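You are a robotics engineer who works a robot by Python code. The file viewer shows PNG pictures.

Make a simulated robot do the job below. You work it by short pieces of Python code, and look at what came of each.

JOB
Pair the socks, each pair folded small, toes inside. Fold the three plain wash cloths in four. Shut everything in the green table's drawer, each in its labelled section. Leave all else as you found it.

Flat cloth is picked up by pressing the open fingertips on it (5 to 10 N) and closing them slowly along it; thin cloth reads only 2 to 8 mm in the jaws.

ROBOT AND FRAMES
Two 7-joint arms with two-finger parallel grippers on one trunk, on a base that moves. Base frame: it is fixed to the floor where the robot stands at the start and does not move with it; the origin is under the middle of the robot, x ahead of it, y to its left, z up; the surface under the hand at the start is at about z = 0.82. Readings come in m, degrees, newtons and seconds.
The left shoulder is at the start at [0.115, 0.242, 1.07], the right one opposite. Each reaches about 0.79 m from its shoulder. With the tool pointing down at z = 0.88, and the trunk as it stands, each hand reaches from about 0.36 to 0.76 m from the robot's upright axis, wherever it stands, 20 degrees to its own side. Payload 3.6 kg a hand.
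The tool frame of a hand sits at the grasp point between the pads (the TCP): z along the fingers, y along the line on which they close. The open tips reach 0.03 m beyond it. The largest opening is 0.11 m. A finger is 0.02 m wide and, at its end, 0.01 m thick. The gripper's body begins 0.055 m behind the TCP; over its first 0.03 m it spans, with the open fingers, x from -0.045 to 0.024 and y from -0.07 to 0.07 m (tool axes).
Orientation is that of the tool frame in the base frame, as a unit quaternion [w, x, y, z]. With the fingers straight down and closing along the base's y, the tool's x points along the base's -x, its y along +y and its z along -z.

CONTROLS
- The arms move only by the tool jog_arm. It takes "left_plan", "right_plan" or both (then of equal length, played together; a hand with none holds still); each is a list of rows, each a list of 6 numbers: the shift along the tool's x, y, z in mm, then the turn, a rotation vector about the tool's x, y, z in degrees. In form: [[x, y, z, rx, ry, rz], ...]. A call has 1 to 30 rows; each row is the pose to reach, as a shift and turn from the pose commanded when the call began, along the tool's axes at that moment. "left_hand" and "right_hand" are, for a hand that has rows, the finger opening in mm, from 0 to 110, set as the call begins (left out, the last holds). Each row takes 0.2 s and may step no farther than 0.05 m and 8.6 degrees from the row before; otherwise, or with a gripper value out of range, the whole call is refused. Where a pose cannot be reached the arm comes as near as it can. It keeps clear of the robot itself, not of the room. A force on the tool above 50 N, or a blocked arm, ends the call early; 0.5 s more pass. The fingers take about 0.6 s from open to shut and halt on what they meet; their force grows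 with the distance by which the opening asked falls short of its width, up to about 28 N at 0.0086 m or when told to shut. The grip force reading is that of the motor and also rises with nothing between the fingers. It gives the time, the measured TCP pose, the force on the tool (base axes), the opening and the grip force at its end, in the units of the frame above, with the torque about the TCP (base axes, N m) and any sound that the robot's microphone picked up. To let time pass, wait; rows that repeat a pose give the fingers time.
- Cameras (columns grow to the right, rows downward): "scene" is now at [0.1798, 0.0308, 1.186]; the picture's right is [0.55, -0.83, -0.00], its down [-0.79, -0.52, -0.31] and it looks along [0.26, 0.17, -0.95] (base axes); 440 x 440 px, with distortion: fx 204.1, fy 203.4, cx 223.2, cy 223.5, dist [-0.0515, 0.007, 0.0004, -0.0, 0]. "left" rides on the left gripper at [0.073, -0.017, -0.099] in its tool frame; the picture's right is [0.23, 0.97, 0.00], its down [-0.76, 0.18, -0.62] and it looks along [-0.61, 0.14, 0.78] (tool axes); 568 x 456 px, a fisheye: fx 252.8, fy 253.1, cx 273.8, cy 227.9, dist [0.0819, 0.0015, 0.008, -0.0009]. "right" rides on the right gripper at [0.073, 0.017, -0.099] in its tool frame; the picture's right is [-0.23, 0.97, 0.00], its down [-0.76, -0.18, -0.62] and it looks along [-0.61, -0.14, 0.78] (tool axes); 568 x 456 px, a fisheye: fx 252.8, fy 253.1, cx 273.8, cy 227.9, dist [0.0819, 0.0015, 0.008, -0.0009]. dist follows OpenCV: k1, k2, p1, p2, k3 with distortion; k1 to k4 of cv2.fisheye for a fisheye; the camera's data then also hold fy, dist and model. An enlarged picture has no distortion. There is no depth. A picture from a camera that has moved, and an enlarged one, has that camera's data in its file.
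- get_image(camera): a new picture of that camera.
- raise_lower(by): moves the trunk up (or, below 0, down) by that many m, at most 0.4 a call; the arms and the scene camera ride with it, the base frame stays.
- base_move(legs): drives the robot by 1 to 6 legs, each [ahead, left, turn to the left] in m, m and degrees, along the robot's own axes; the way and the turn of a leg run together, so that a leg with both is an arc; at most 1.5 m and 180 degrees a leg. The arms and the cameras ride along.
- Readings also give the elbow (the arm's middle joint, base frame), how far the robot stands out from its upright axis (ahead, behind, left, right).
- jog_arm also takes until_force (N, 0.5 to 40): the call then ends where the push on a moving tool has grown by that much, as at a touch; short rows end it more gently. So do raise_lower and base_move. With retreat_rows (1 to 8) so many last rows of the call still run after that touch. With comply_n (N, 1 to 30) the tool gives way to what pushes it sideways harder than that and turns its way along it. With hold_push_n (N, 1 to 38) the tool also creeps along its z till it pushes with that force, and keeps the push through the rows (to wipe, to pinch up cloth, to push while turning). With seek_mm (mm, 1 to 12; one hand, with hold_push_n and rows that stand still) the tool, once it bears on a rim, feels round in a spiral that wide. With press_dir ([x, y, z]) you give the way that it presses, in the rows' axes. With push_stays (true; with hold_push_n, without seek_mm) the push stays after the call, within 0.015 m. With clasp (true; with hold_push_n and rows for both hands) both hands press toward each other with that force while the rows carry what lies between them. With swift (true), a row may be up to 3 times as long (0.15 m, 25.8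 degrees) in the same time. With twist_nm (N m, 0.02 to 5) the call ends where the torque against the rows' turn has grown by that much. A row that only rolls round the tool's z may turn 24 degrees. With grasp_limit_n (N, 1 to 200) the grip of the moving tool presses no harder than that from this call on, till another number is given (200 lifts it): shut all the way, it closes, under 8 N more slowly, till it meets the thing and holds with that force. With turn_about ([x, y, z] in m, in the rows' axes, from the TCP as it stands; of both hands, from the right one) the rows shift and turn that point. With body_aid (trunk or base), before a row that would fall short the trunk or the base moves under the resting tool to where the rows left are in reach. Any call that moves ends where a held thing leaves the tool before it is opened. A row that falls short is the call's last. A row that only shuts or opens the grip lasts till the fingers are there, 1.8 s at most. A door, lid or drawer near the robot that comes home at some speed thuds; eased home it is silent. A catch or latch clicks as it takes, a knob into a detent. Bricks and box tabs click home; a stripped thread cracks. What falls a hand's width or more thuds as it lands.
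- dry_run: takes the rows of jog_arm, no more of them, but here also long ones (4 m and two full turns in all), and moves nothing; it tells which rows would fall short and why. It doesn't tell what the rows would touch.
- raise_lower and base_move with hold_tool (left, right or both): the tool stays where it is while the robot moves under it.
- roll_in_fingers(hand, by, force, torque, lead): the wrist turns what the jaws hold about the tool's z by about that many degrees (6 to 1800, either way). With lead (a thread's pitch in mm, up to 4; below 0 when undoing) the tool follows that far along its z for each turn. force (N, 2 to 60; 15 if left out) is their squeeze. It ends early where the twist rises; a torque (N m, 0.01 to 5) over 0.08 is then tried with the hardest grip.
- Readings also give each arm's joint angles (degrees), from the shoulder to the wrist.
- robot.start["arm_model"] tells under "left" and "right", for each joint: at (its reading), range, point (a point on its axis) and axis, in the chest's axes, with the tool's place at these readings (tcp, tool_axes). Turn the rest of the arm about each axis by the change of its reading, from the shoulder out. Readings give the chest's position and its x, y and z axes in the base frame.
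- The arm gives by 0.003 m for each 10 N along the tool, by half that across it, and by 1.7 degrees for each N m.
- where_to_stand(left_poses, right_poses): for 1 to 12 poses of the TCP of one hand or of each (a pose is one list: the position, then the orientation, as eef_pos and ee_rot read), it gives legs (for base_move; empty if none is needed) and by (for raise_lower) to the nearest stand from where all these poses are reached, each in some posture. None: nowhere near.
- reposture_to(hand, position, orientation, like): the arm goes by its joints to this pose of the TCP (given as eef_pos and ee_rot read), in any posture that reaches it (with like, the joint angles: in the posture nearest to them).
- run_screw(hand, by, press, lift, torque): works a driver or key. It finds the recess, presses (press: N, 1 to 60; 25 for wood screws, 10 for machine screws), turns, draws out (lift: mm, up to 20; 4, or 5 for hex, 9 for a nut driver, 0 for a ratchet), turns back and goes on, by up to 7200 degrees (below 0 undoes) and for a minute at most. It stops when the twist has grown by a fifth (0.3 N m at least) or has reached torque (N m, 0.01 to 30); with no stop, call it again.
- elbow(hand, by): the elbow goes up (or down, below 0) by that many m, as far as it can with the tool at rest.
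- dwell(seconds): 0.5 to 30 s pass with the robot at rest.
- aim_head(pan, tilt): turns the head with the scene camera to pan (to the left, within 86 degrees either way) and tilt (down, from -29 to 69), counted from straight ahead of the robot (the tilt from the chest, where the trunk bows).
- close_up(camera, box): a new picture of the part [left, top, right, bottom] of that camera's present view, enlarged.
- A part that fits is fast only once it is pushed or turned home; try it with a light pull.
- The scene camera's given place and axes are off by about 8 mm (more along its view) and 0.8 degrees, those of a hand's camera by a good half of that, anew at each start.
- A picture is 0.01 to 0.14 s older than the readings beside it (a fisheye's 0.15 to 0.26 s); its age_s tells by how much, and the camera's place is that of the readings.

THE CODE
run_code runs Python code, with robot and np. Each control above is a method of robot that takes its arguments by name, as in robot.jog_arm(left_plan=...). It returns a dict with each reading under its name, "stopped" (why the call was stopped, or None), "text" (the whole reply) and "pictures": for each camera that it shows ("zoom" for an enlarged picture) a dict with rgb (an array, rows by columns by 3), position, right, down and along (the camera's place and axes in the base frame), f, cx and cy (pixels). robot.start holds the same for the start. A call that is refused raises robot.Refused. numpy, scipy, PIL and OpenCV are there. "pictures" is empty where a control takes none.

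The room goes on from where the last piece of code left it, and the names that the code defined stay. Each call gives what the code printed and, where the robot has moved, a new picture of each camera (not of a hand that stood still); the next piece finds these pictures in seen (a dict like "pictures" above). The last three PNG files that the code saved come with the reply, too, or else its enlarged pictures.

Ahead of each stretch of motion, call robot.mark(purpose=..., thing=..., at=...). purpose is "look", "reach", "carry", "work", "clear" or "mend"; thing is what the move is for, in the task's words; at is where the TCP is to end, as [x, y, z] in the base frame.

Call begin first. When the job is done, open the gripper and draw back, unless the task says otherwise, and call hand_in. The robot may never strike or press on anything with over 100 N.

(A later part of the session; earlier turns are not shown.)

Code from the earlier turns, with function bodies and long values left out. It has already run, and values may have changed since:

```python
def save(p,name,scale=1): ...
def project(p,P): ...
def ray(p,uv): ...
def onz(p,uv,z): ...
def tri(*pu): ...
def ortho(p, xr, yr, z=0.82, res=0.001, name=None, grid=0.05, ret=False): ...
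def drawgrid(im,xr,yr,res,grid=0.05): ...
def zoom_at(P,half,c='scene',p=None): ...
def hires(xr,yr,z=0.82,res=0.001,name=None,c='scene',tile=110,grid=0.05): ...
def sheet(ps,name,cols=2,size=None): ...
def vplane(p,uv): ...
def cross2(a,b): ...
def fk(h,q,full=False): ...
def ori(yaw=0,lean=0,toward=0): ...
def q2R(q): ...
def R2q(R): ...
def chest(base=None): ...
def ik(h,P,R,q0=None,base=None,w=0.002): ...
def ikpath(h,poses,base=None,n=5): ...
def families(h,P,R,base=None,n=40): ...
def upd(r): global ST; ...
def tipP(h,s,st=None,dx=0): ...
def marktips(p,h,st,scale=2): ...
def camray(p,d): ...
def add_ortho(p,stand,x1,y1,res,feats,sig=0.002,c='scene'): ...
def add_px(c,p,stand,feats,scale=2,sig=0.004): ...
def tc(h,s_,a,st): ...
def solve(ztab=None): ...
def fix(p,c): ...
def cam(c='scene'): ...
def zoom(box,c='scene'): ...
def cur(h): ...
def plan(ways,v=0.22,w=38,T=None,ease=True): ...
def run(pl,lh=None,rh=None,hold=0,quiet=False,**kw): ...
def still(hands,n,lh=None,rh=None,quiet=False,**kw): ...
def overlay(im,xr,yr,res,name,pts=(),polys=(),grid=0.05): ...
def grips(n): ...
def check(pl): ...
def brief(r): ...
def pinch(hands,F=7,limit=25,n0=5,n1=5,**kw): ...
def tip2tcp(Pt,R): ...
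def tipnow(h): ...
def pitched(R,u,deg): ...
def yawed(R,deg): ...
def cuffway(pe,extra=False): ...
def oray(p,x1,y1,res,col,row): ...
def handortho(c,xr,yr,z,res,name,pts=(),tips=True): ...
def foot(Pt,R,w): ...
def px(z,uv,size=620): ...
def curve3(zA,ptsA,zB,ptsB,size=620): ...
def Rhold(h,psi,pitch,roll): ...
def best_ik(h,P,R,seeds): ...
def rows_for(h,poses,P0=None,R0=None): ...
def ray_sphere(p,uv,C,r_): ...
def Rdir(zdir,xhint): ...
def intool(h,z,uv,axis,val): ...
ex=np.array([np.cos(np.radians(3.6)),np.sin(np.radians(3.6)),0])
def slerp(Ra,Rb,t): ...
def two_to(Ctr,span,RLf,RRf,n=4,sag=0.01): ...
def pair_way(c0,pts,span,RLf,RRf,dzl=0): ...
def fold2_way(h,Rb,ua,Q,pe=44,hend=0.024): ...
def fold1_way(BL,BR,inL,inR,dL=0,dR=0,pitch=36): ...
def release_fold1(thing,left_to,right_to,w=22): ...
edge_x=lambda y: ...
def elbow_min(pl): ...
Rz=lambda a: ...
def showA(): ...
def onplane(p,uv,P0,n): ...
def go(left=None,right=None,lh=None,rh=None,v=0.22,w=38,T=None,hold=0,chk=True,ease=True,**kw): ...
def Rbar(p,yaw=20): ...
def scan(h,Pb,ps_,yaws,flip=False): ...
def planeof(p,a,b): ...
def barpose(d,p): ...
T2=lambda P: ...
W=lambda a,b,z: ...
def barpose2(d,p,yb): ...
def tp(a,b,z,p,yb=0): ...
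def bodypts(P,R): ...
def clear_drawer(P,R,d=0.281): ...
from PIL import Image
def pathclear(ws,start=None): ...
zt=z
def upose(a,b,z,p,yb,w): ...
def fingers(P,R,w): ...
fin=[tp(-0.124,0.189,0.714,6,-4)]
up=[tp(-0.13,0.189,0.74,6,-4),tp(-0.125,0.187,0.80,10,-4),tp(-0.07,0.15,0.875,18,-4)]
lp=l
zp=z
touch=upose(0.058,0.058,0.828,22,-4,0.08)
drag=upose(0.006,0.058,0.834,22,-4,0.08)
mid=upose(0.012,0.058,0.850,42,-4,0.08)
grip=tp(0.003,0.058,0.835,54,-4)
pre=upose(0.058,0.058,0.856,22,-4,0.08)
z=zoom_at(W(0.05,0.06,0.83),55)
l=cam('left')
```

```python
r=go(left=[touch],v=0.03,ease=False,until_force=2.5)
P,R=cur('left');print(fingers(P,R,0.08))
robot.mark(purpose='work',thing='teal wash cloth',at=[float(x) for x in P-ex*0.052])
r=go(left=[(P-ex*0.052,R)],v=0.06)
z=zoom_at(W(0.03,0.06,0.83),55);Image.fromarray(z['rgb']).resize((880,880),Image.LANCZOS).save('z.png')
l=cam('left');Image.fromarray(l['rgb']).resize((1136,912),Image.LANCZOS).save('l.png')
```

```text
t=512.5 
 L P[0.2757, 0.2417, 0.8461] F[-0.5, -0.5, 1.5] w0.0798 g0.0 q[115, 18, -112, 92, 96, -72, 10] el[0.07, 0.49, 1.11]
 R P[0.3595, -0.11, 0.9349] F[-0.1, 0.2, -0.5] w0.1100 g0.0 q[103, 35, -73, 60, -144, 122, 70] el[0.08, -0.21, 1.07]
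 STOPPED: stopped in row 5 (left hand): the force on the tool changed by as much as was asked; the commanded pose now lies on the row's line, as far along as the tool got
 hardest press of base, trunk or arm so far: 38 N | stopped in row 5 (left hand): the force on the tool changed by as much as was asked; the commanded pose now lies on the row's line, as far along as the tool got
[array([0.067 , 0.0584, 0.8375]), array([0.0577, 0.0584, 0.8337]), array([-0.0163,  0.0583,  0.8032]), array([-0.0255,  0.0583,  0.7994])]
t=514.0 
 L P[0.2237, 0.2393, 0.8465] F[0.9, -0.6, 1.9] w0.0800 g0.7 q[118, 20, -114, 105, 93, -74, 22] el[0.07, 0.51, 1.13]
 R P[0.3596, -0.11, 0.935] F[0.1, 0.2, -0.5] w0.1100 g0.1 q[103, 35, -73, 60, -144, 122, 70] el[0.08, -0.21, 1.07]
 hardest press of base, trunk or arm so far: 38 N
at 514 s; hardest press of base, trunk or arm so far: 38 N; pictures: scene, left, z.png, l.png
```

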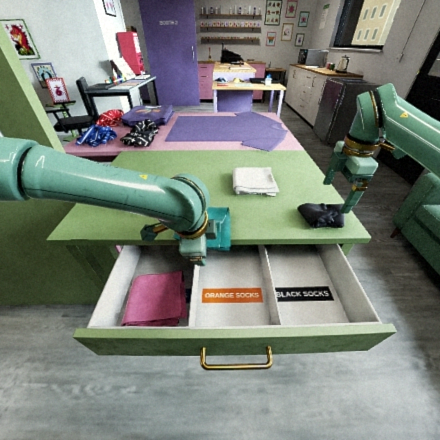

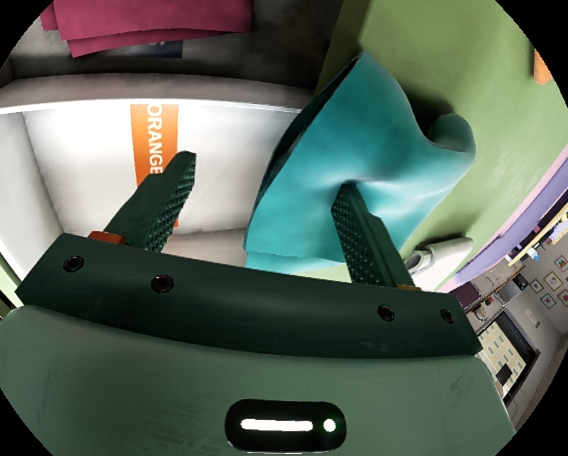

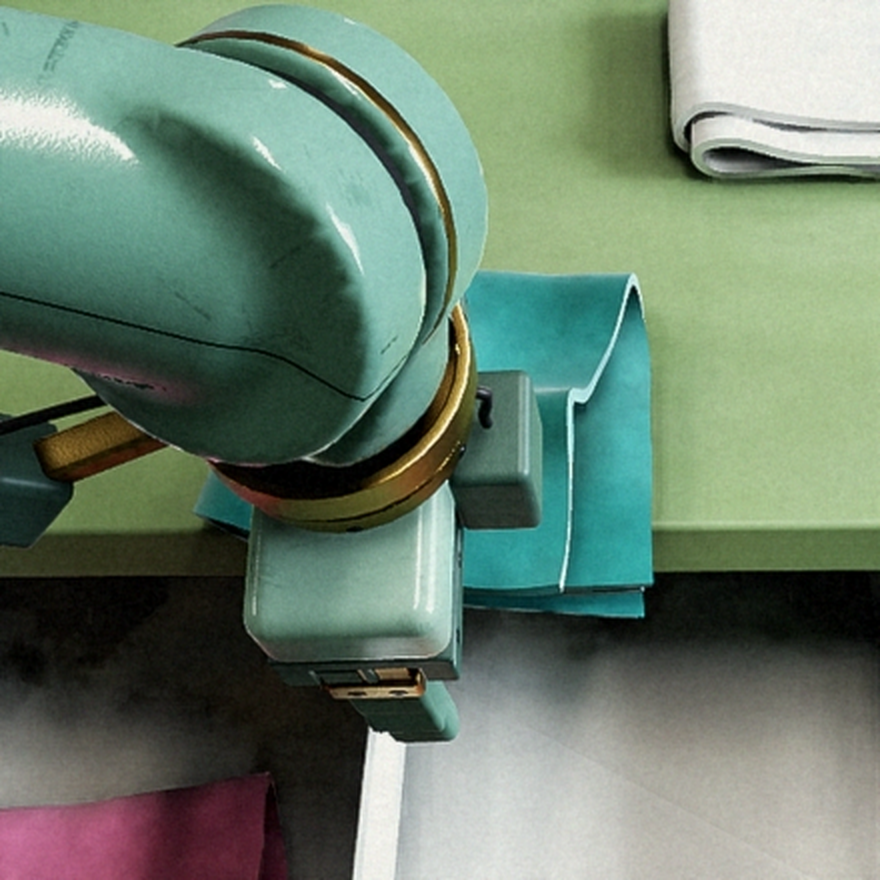

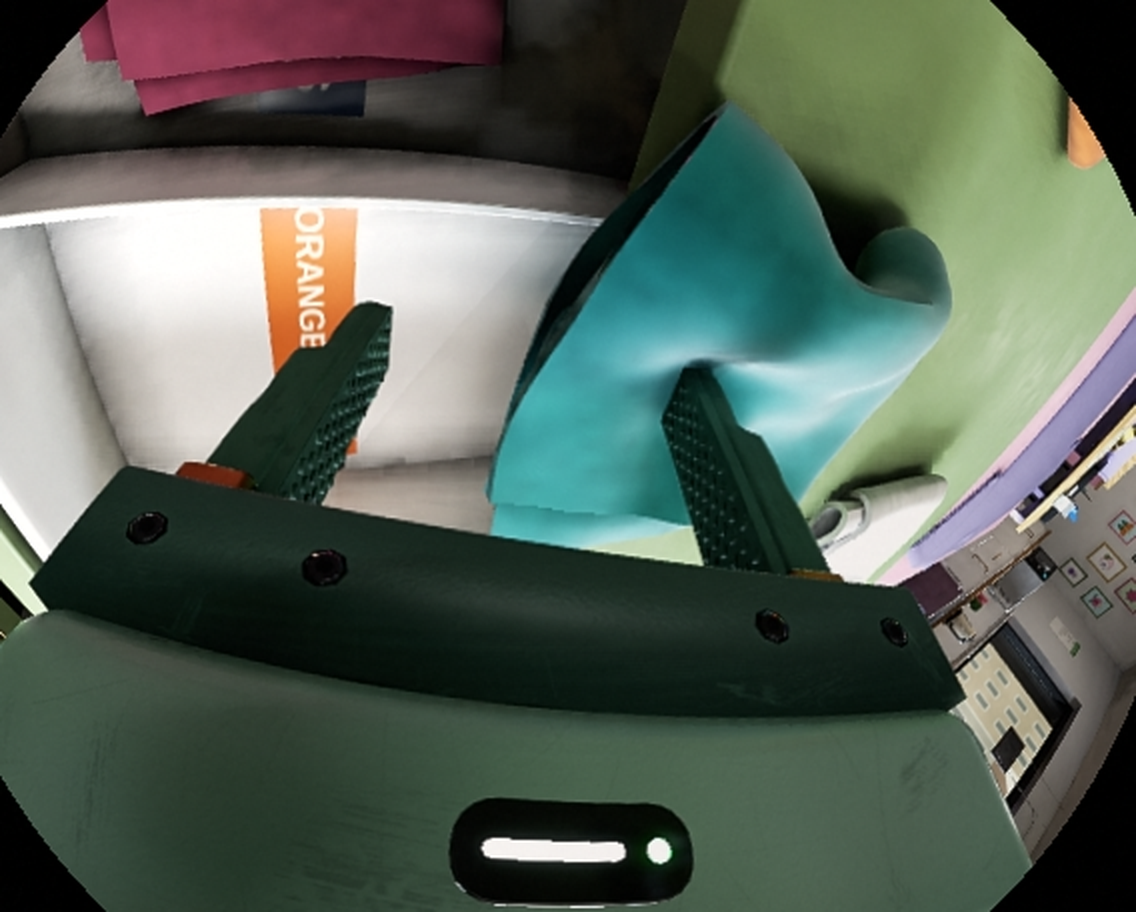

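```python
grip=tp(0.003,0.060,0.835,54,-4)
mid=upose(0.010,0.059,0.850,40,-4,0.08)
robot.mark(purpose='reach',thing='teal wash cloth',at=[float(x) for x in grip[0]])
r=go(left=[mid,grip],v=0.08,w=30,quiet=True)
r=still(['left'],1,lh=0,grasp_limit_n=22)
z=zoom_at(W(0.03,0.06,0.83),55);Image.fromarray(z['rgb']).resize((880,880),Image.LANCZOS).save('z.png')
l=cam('left');Image.fromarray(l['rgb']).resize((1136,912),Image.LANCZOS).save('l.png')
```

```text
t=518.2 
 L P[0.2451, 0.2404, 0.8519] F[0.6, 0.1, 0.3] w0.0130 g17.7 q[115, 17, -122, 115, 56, -88, 55] el[0.08, 0.49, 1.11]
 R P[0.3597, -0.11, 0.9348] F[0.2, 0.0, -0.5] w0.1100 g0.1 q[103, 35, -73, 60, -144, 122, 70] el[0.08, -0.21, 1.07]
 hardest press of base, trunk or arm so far: 38 N
at 518 s; hardest press of base, trunk or arm so far: 38 N; pictures: scene, left, z.png, l.png
```

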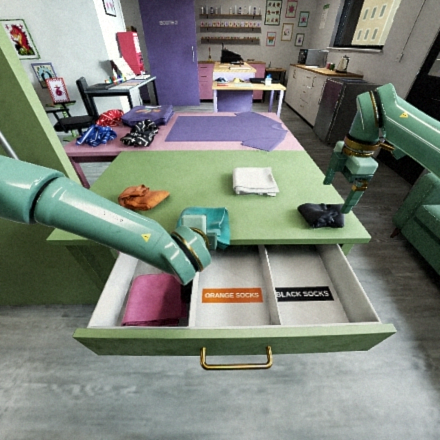

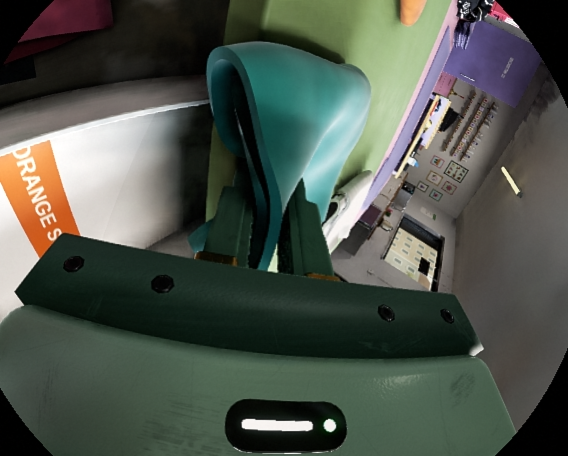

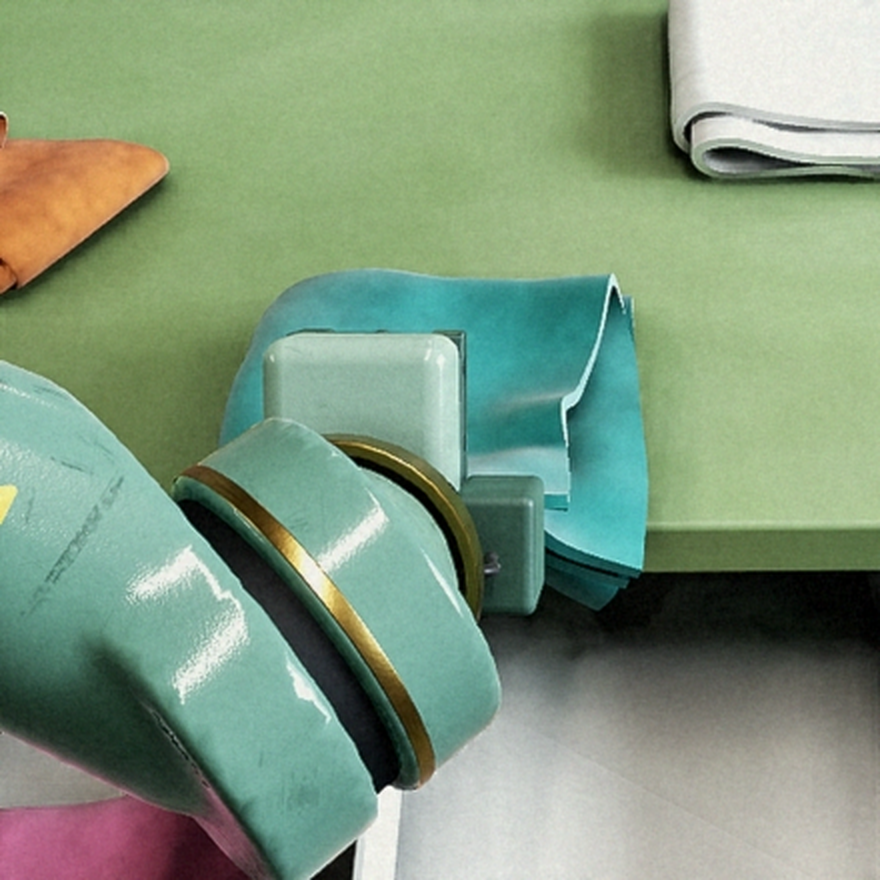

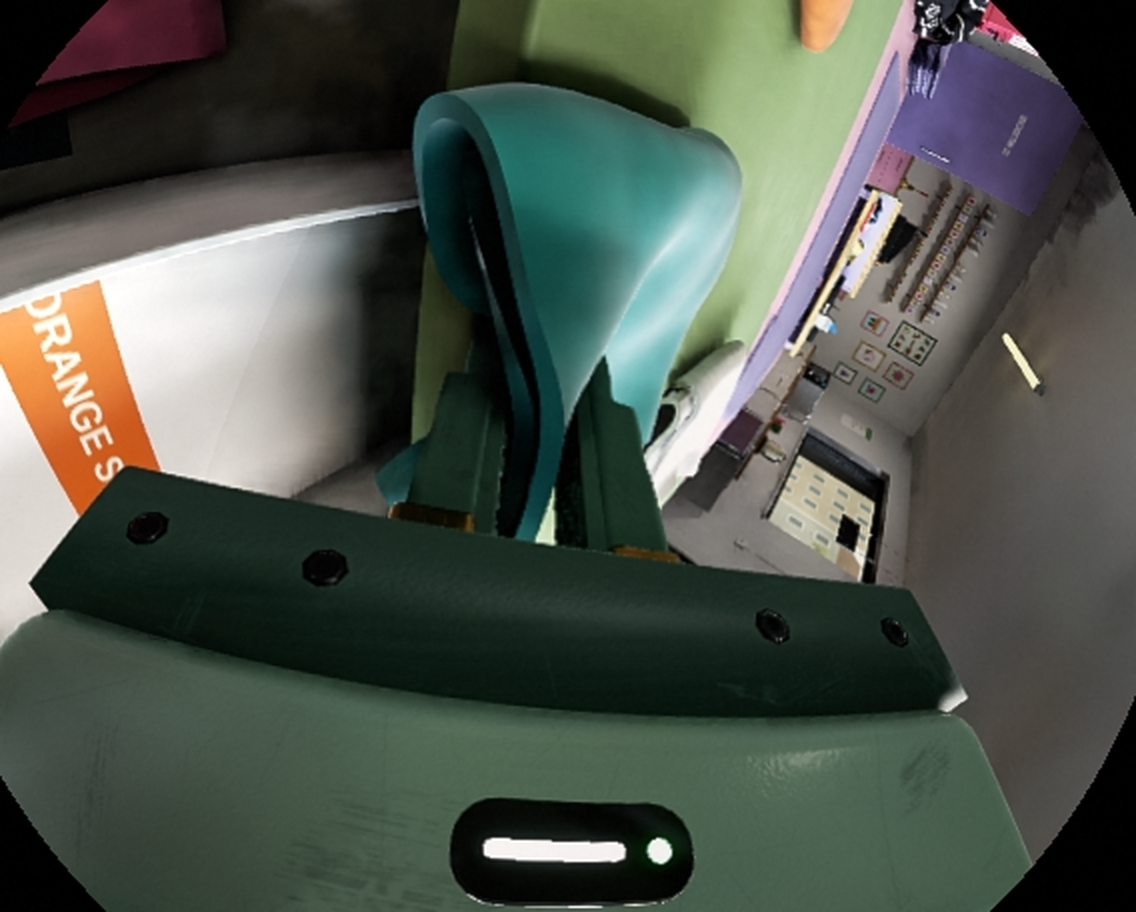

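```python
wc=[tp(-0.018,0.064,0.875,54,-4),tp(-0.055,0.10,0.905,54,-4),tp(-0.085,0.165,0.90,55,-4),tp(-0.085,0.186,0.865,56,-4)]
print(pathclear(wc,cur('left')))
robot.mark(purpose='carry',thing='teal wash cloth',at=[float(x) for x in tp(-0.125,0.189,0.735,6,-4)[0]])
r=go(left=wc,v=0.11,w=25)
import time
z=zoom_at(W(-0.06,0.19,0.78),75);Image.fromarray(z['rgb']).resize((880,880),Image.LANCZOS).save('z.png')
l=cam('left');Image.fromarray(l['rgb']).resize((1136,912),Image.LANCZOS).save('l.png')
```

```text
[np.float64(0.061), np.float64(0.101), np.float64(0.105), np.float64(0.068)]
left hand would fall short: row 9, 10, 11, 12 (row 9: joint 4 at its end (1 is at the shoulder); short by 0.016 m and 0.0 degrees; the last pose is in reach with the trunk moved by 0.05 m; with body_aid the robot looks for a place from which the rows are in reach)
Traceback (most recent call last):
  File "code250", line 4, in <module>
    r=go(left=wc,v=0.11,w=25)
  File "code216", line 5, in go
    if chk and not check(pl): raise RuntimeError('out of reach')
                              ^^^^^^^^^^^^^^^^^^^^^^^^^^^^^^^^^^
RuntimeError: out of reach
at 518 s; hardest press of base, trunk or arm so far: 38 N; pictures: scene
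```

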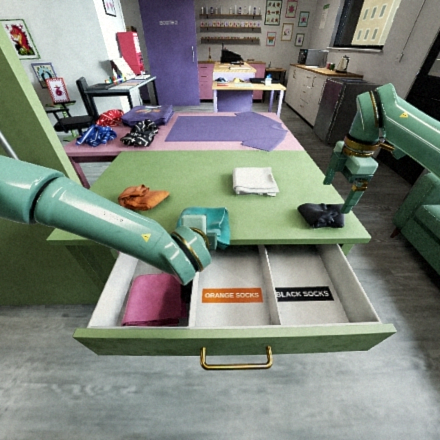

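```python
for wc in ([tp(-0.018,0.064,0.875,52,-4),tp(-0.055,0.10,0.905,46,-4),tp(-0.072,0.165,0.90,42,-4),tp(-0.07,0.186,0.865,46,-4)],
           [tp(-0.018,0.064,0.875,52,-4),tp(-0.05,0.10,0.90,48,-4),tp(-0.065,0.165,0.89,46,-4),tp(-0.065,0.186,0.85,50,-4)]):
    print(check(plan({'left':wc})),pathclear(wc,cur('left')))
for a,zz in[(-0.05,0.82),(-0.04,0.80),(-0.03,0.785),(-0.02,0.775)]:
    for p in(55,62,70,78):
        ok=check(plan({'left':wc+[tp(a,0.186,zz,p,-4)]}));print(a,zz,p,ok,clear_drawer(*tp(a,0.186,zz,p,-4)))
```

```text
True [np.float64(0.061), np.float64(0.105), np.float64(0.136), np.float64(0.092)]
True [np.float64(0.061), np.float64(0.105), np.float64(0.117), np.float64(0.068)]
-0.05 0.82 55 True (np.float64(0.057), 0.81)
-0.05 0.82 62 True (np.float64(0.034), 0.797)
-0.05 0.82 70 True (np.float64(0.008), 0.779)
-0.05 0.82 78 True (np.float64(-0.018), 0.76)
-0.04 0.8 55 True (np.float64(0.037), 0.79)
-0.04 0.8 62 True (np.float64(0.014), 0.777)
-0.04 0.8 70 True (np.float64(-0.012), 0.759)
-0.04 0.8 78 True (np.float64(-0.038), 0.74)
-0.03 0.785 55 True (np.float64(0.022), 0.775)
-0.03 0.785 62 True (np.float64(-0.001), 0.762)
-0.03 0.785 70 True (np.float64(-0.027), 0.744)
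-0.03 0.785 78 True (np.float64(-0.053), 0.725)
-0.02 0.775 55 True (np.float64(0.012), 0.765)
-0.02 0.775 62 True (np.float64(-0.011), 0.752)
-0.02 0.775 70 True (np.float64(-0.037), 0.734)
-0.02 0.775 78 True (np.float64(-0.062), 0.715)
at 518 s; hardest press of base, trunk or arm so far: 38 N; pictures: scene
```

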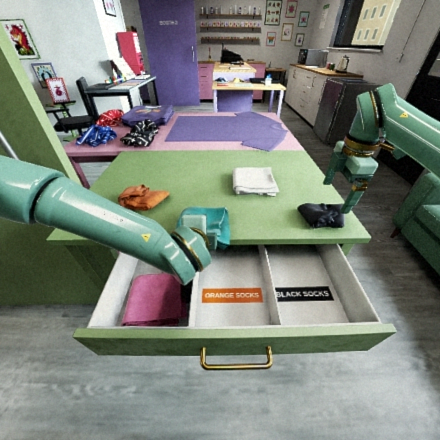

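```python
wc=[tp(-0.018,0.064,0.875,52,-4),tp(-0.055,0.10,0.905,46,-4),tp(-0.072,0.165,0.90,42,-4),tp(-0.07,0.186,0.865,46,-4),tp(-0.058,0.186,0.835,53,-4)]
robot.mark(purpose='carry',thing='teal wash cloth',at=[float(x) for x in tp(-0.125,0.189,0.735,6,-4)[0]])
r=go(left=wc,v=0.11,w=25)
z=zoom_at(W(-0.06,0.19,0.76),75);Image.fromarray(z['rgb']).resize((880,880),Image.LANCZOS).save('z.png')
l=cam('left');Image.fromarray(l['rgb']).resize((1136,912),Image.LANCZOS).save('l.png')
```

```text
t=521.5 
 L P[0.1758, 0.3634, 0.8524] F[0.1, 0.2, -0.4] w0.0126 g18.4 q[114, 45, -126, 138, 43, -90, 49] el[0.0, 0.63, 1.09]
 R P[0.3597, -0.1099, 0.935] F[0.3, 0.1, -0.2] w0.1100 g0.2 q[103, 34, -73, 60, -144, 122, 70] el[0.08, -0.21, 1.07]
 hardest press of base, trunk or arm so far: 38 N
at 522 s; hardest press of base, trunk or arm so far: 38 N; pictures: scene, left, z.png, l.png
```

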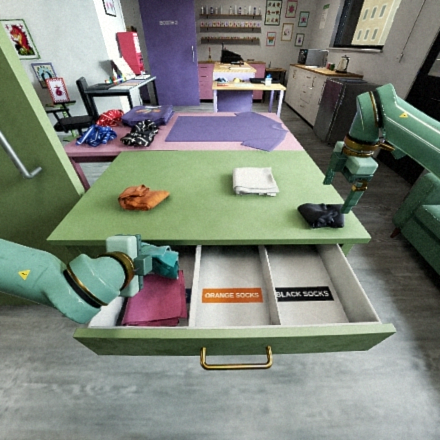

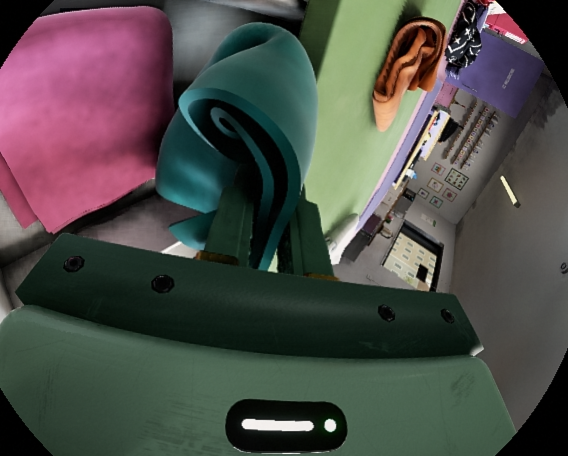

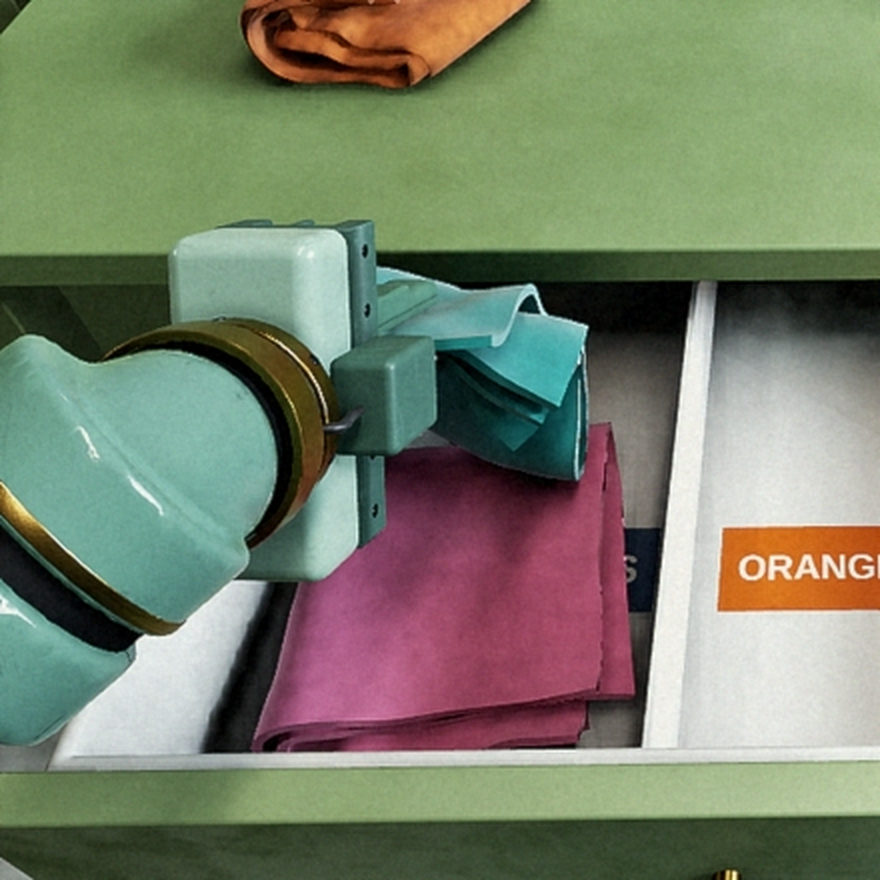

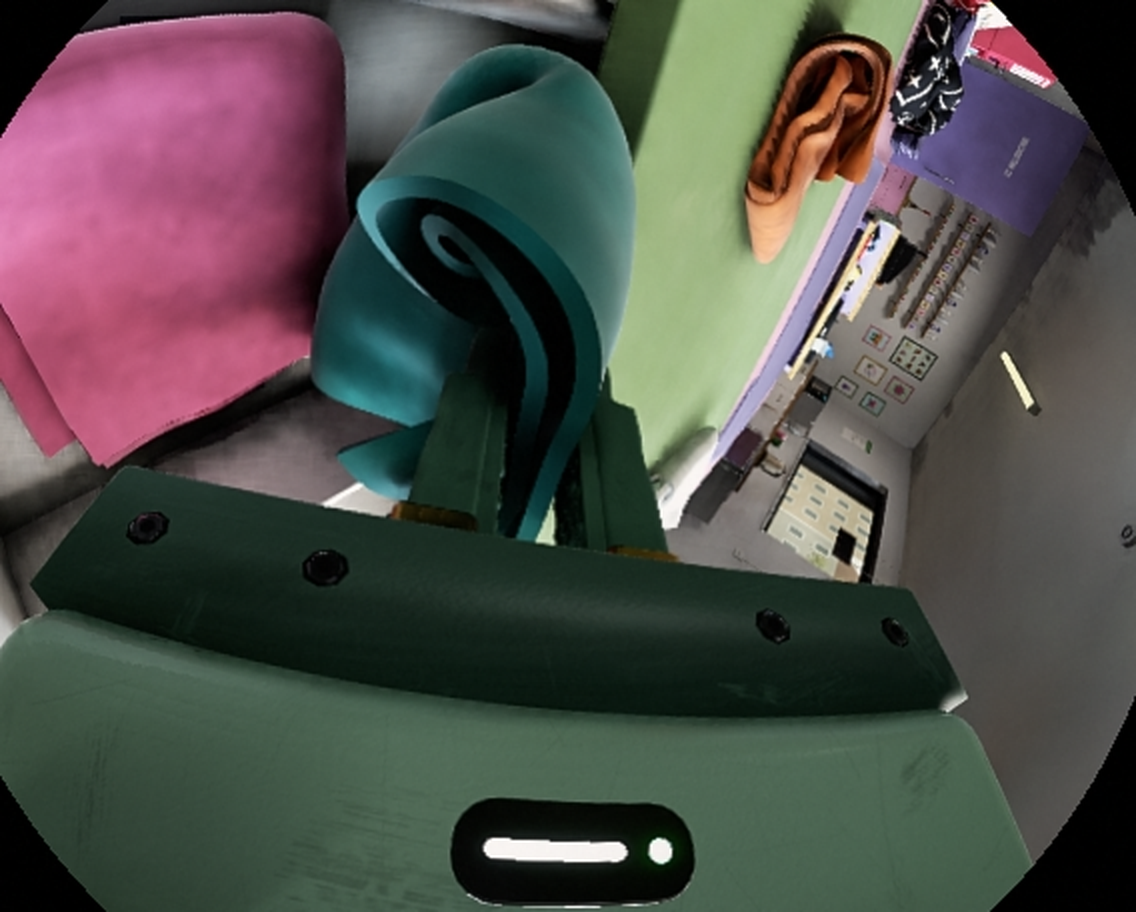

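```python
for n,a,b in[('teal low corner',(316,385),(579,481)),('teal NR bottom',(337,456),(513,452)),('pink FR',(310,355),(604,428)),('pink NR top',(105,466),(598,692))]:
    X,e=tri((l,np.array(a)/2),(z,px(z,b,880)));print(n,T2(X),np.round(e,4))
print(T2(tipnow('left')))
for uv in[(345,60),(347,200),(300,14),(150,22)]:
    print(uv,T2(onz(l,np.array(uv)/2,0.70)[0]))
for uv in[(604,428),(400,450),(255,742),(635,695)]:
    print(uv,T2(onz(z,px(z,uv,880),0.70)[0]))
```

```text
teal low corner [-0.0761  0.1304  0.7414] [0.0012 0.0012]
teal NR bottom [-0.099   0.1466  0.7967] [0.001 0.001]
pink FR [-0.0531  0.1263  0.7254] [0.013 0.013]
pink NR top [-0.1618  0.113   0.712 ] [0.0008 0.0008]
[-0.0589  0.1863  0.8343]
(345, 60) [-0.0374  0.248   0.7   ]
(347, 200) [-0.0325  0.1889  0.7   ]
(300, 14) [-0.0578  0.264   0.7   ]
(150, 22) [-0.1099  0.2607  0.7   ]
(604, 428) [-0.02    0.1322  0.7   ]
(400, 450) [-0.0327  0.2364  0.7   ]
(255, 742) [-0.1772  0.2591  0.7   ]
(635, 695) [-0.159   0.0991  0.7   ]
at 522 s; hardest press of base, trunk or arm so far: 38 N; pictures: none, as the robot has not moved
```

```python
w2=[tp(-0.042,0.186,0.812,55,-4),tp(-0.028,0.186,0.793,55,-4),tp(-0.024,0.186,0.784,54,-4)]
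lay=[tp(-0.05,0.186,0.780,46,-4),tp(-0.082,0.187,0.777,35,-4),tp(-0.11,0.187,0.766,23,-4),tp(-0.132,0.187,0.746,12,-4)]
print(pathclear(w2+lay,cur('left')))
r=go(left=w2,v=0.07,w=20,quiet=True)
r=go(left=lay,v=0.09,w=25)
z=zoom_at(W(-0.09,0.19,0.71),70);Image.fromarray(z['rgb']).resize((880,880),Image.LANCZOS).save('z.png')
l=cam('left');Image.fromarray(l['rgb']).resize((1136,912),Image.LANCZOS).save('l.png')
```

```text
[np.float64(0.049), np.float64(0.03), np.float64(0.024), np.float64(0.024), np.float64(0.021), np.float64(0.025), np.float64(0.023)]
t=526.5 
 L P[0.1202, 0.3602, 0.7759] F[-0.3, 0.2, -0.6] w0.0126 g17.3 q[117, 42, -127, 126, 83, -67, 20] el[0.01, 0.61, 1.1]
 R P[0.3597, -0.1099, 0.935] F[0.4, 0.1, 0.0] w0.1100 g0.1 q[103, 35, -73, 60, -144, 122, 70] el[0.08, -0.21, 1.07]
 hardest press of base, trunk or arm so far: 38 N
at 527 s; hardest press of base, trunk or arm so far: 38 N; pictures: scene, left, z.png, l.png
```

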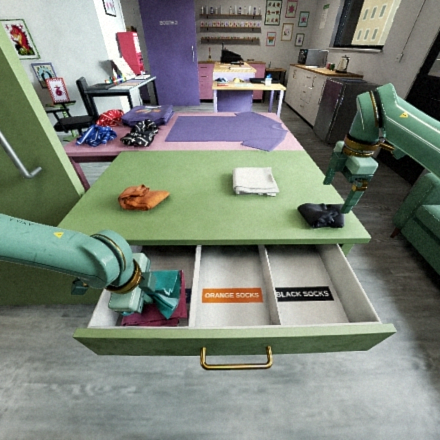

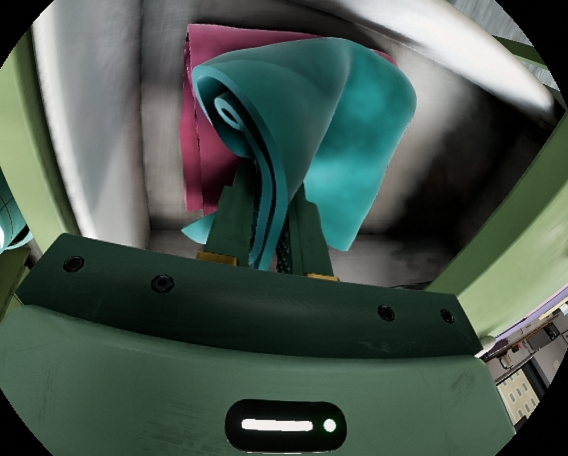

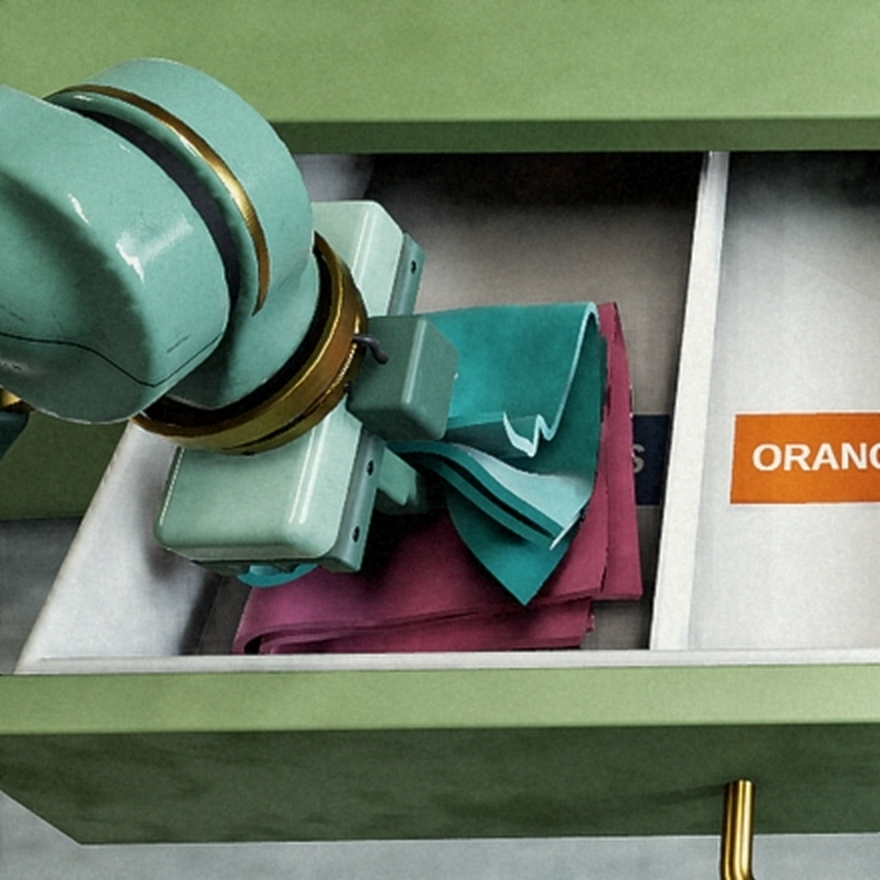

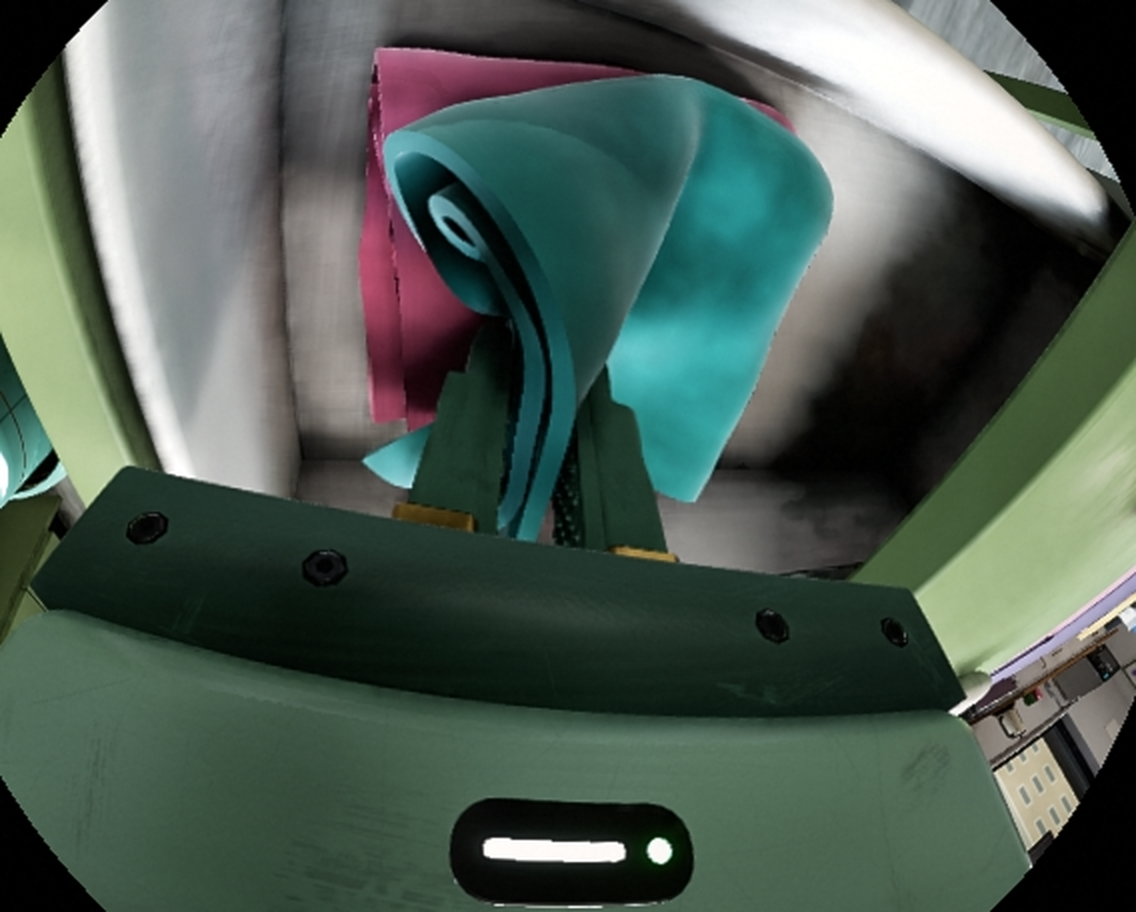

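```python
fin=[tp(-0.137,0.188,0.738,10,-4)]
up=[tp(-0.142,0.188,0.765,10,-4),tp(-0.125,0.187,0.83,13,-4)]
print(pathclear(fin+up,cur('left')))
r=go(left=fin,v=0.05,w=20,quiet=True)
robot.mark(purpose='clear',thing='teal wash cloth',at=[float(x) for x in up[1][0]])
still(['left'],1,lh=60,quiet=True)
r=go(left=up,v=0.12,w=25)
z=zoom_at(W(-0.11,0.19,0.71),70);Image.fromarray(z['rgb']).resize((880,880),Image.LANCZOS).save('z.png')
l=cam('left');Image.fromarray(l['rgb']).resize((1136,912),Image.LANCZOS).save('l.png')
```

```text
[np.float64(0.018), np.float64(0.018), np.float64(0.045)]
t=529.9 
 L P[0.1264, 0.3618, 0.8593] F[0.1, -0.3, -0.5] w0.0603 g0.1 q[129, 45, -123, 129, 100, -72, 15] el[-0.01, 0.62, 1.15]
 R P[0.3597, -0.1098, 0.9349] F[0.4, 0.2, 0.0] w0.1100 g0.0 q[103, 35, -73, 60, -144, 122, 70] el[0.08, -0.21, 1.07]
 hardest press of base, trunk or arm so far: 38 N
at 530 s; hardest press of base, trunk or arm so far: 38 N; pictures: scene, left, z.png, l.png
```

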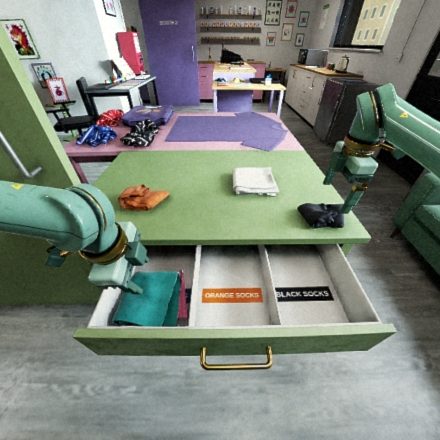

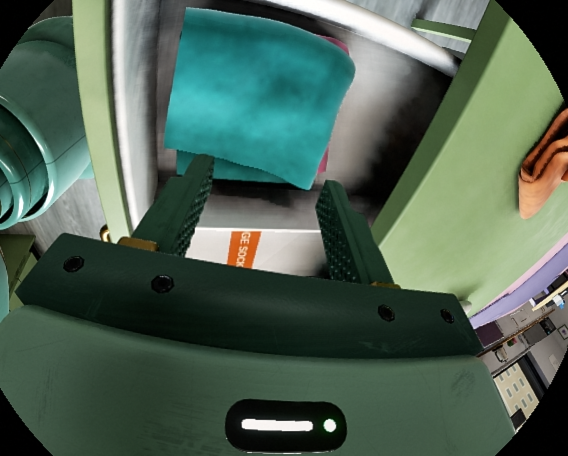

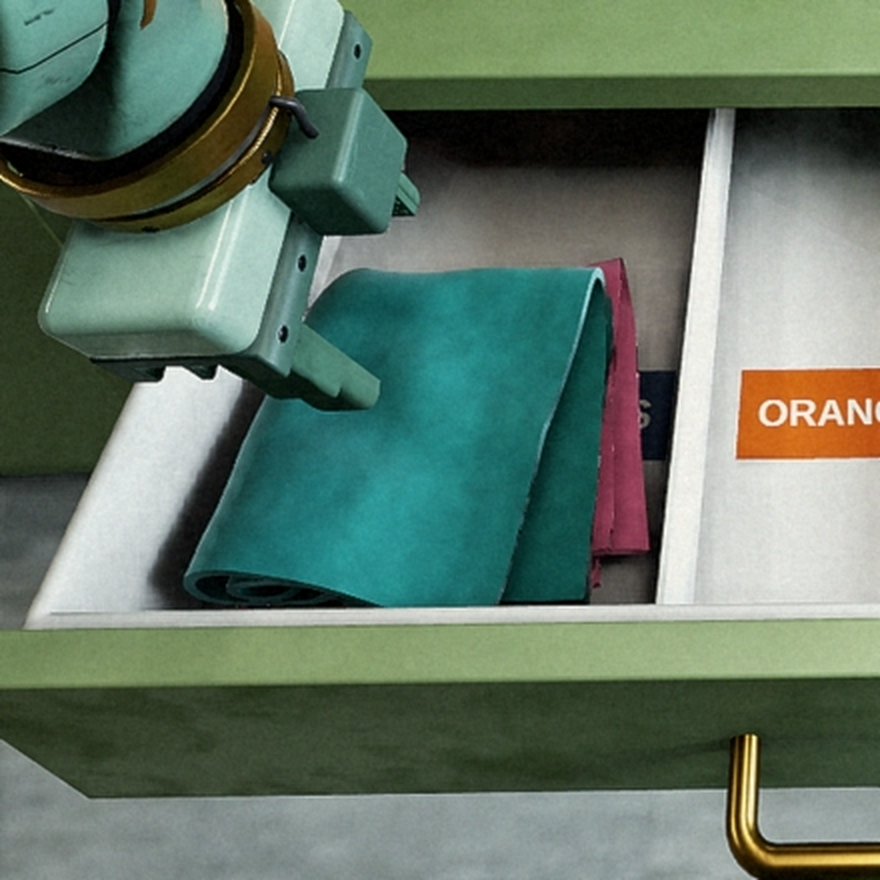

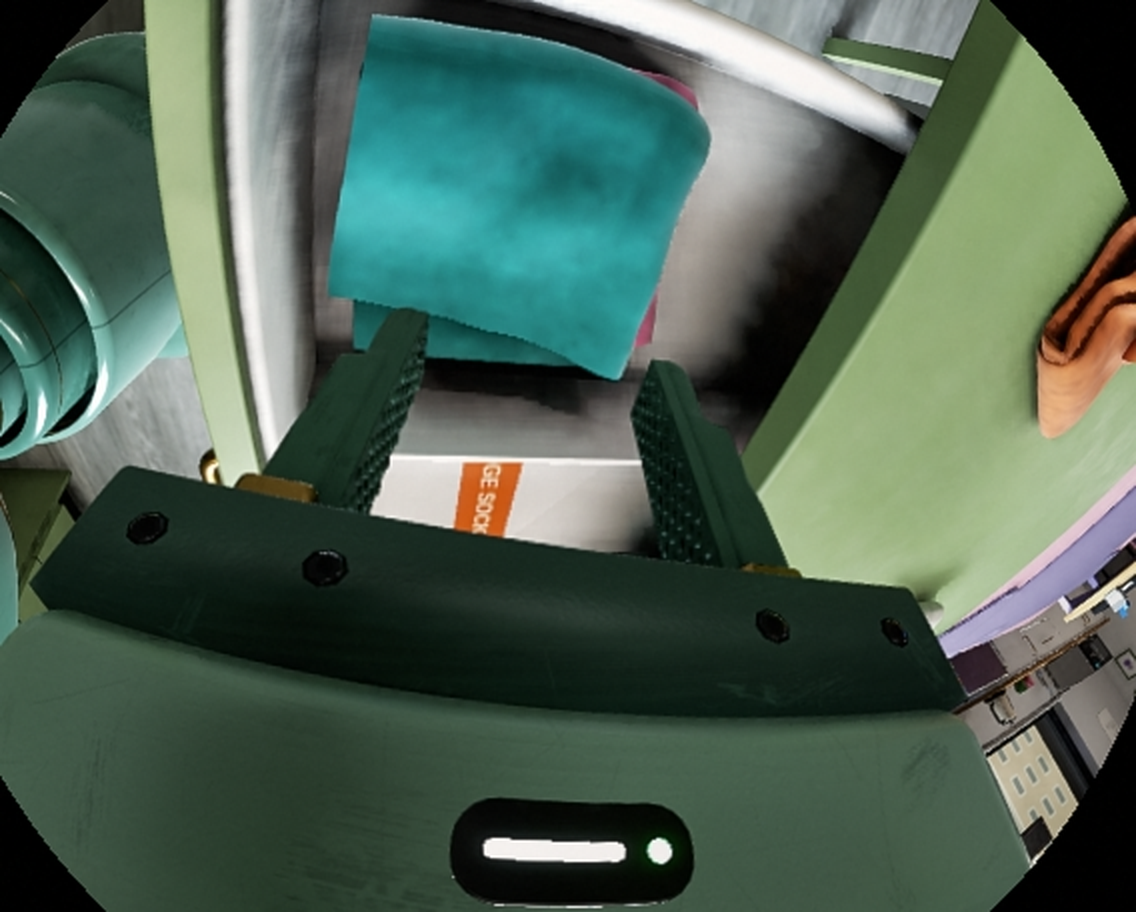

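```python
for n,a,b in[('NL',(372,15),(186,578)),('FR',(618,378),(600,270)),('FL',(706,135),(350,272))]:
    X,e=tri((l,np.array(a)/2),(z,px(z,b,880)));print(n,T2(X),np.round(e,4))
zw=zoom_at(np.array([0.55,0.09,0.83]),36);Image.fromarray(zw['rgb']).resize((880,880),Image.LANCZOS).save('w.png')
zb=zoom_at(np.array([0.375,-0.1,0.84]),37);Image.fromarray(np.clip(255*(zb['rgb']/255.)**0.55,0,255).astype(np.uint8)).resize((880,880),Image.LANCZOS).save('b.png')
rr=cam('right');Image.fromarray(np.clip(255*(rr['rgb']/255.)**0.6,0,255).astype(np.uint8)).resize((1136,912),Image.LANCZOS).save('r.png')
```

```text
NL [-0.183   0.2669  0.7353] [0.0002 0.0002]
FR [-0.0536  0.1282  0.7461] [0.0007 0.0007]
FL [-0.0434  0.2491  0.7285] [0.0006 0.0006]
at 530 s; hardest press of base, trunk or arm so far: 38 N; pictures: w.png, b.png, r.png
```

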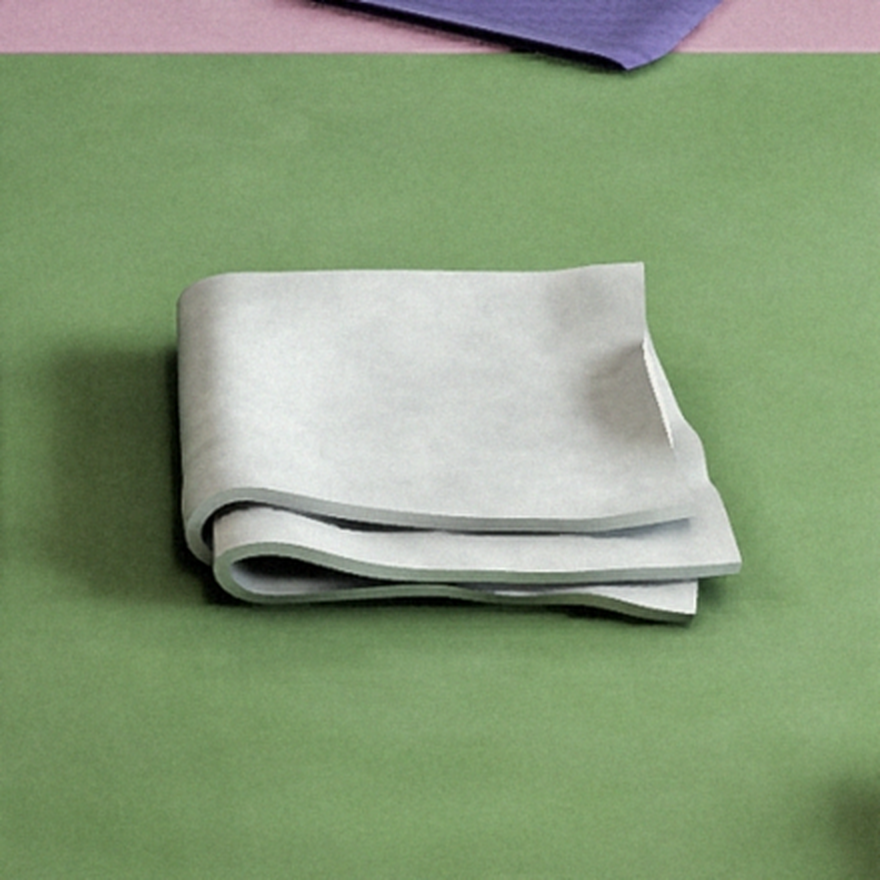

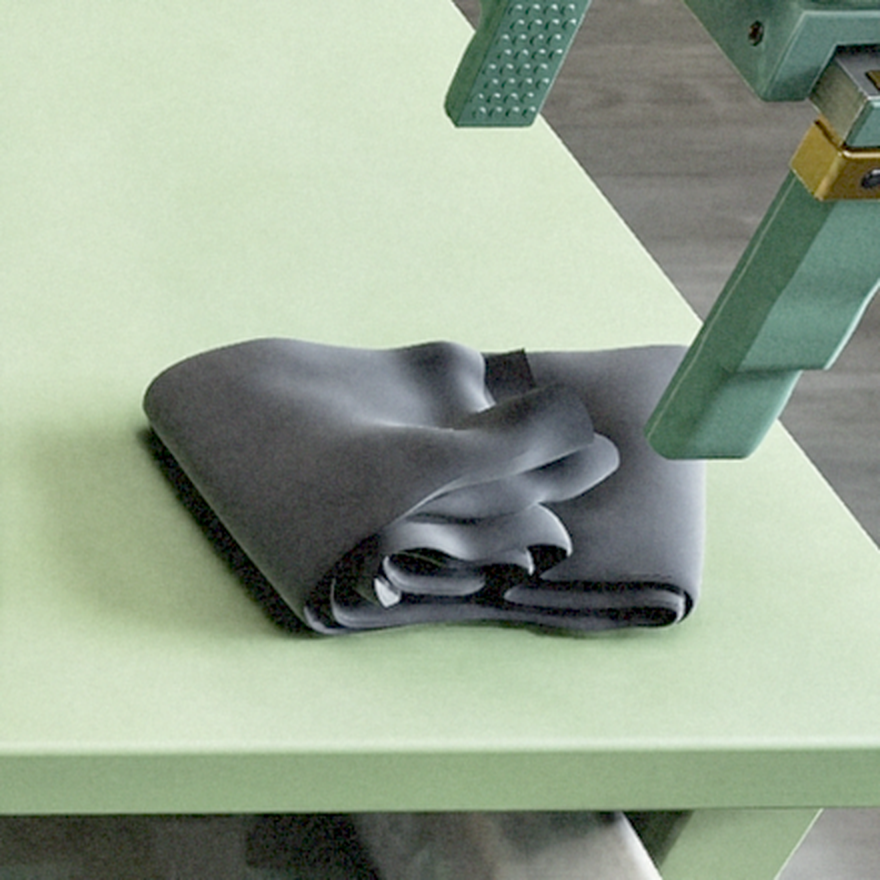

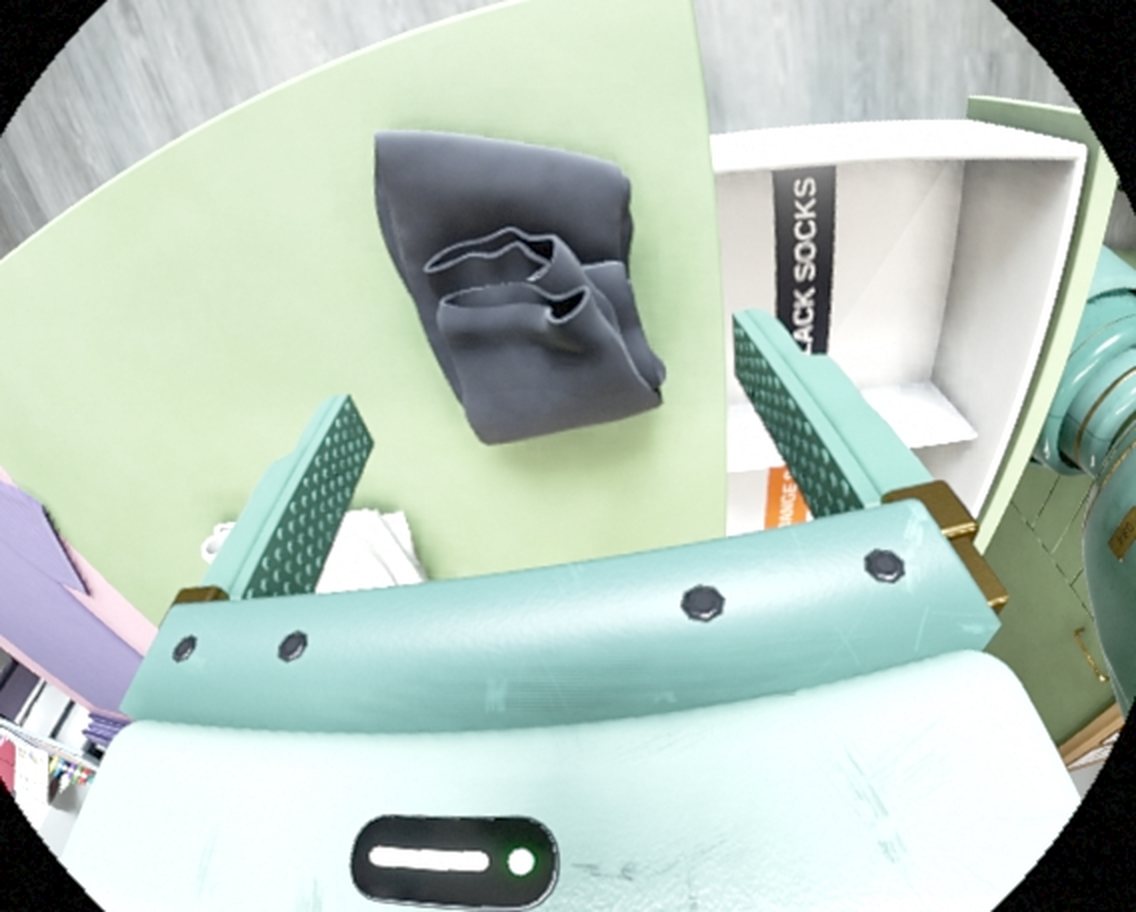

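```python
im=ortho(rr,(0.26,0.48),(-0.23,0.01),0.83,0.00028)
im=np.clip(255*(im/255.)**0.6,0,255).astype(np.uint8)
Rs=ori(-266.4)
overlay(im,(0.26,0.48),(-0.23,0.01),0.00028,'o.png',pts=[np.array([0.375,-0.088,0])+Rs[:,1]*s for s in(-0.055,0,0.055)],grid=0.02)
for n,a,b in[('NL',(662,400),(318,630)),('NR',(628,180),(690,612)),('FL',(487,442),(146,402)),('cuff',(583,297),(590,425))]:
    X,e=tri((rr,np.array(a)/2),(zb,px(zb,b,880)));print(n,np.round(X,4),T2(X),np.round(e,4))
```

```text
NL [ 0.3184 -0.0547  0.8291] [ 0.0333 -0.2379  0.8291] [0.005 0.005]
NR [ 0.3282 -0.1497  0.827 ] [ 0.0372 -0.3332  0.827 ] [0.0018 0.0018]
FL [ 0.4072 -0.0355  0.8269] [ 0.1231 -0.2242  0.8269] [0.0028 0.0028]
cuff [ 0.3489 -0.1191  0.867 ] [ 0.0597 -0.3041  0.867 ] [0.0007 0.0007]
at 530 s; hardest press of base, trunk or arm so far: 38 N; pictures: o.png
```

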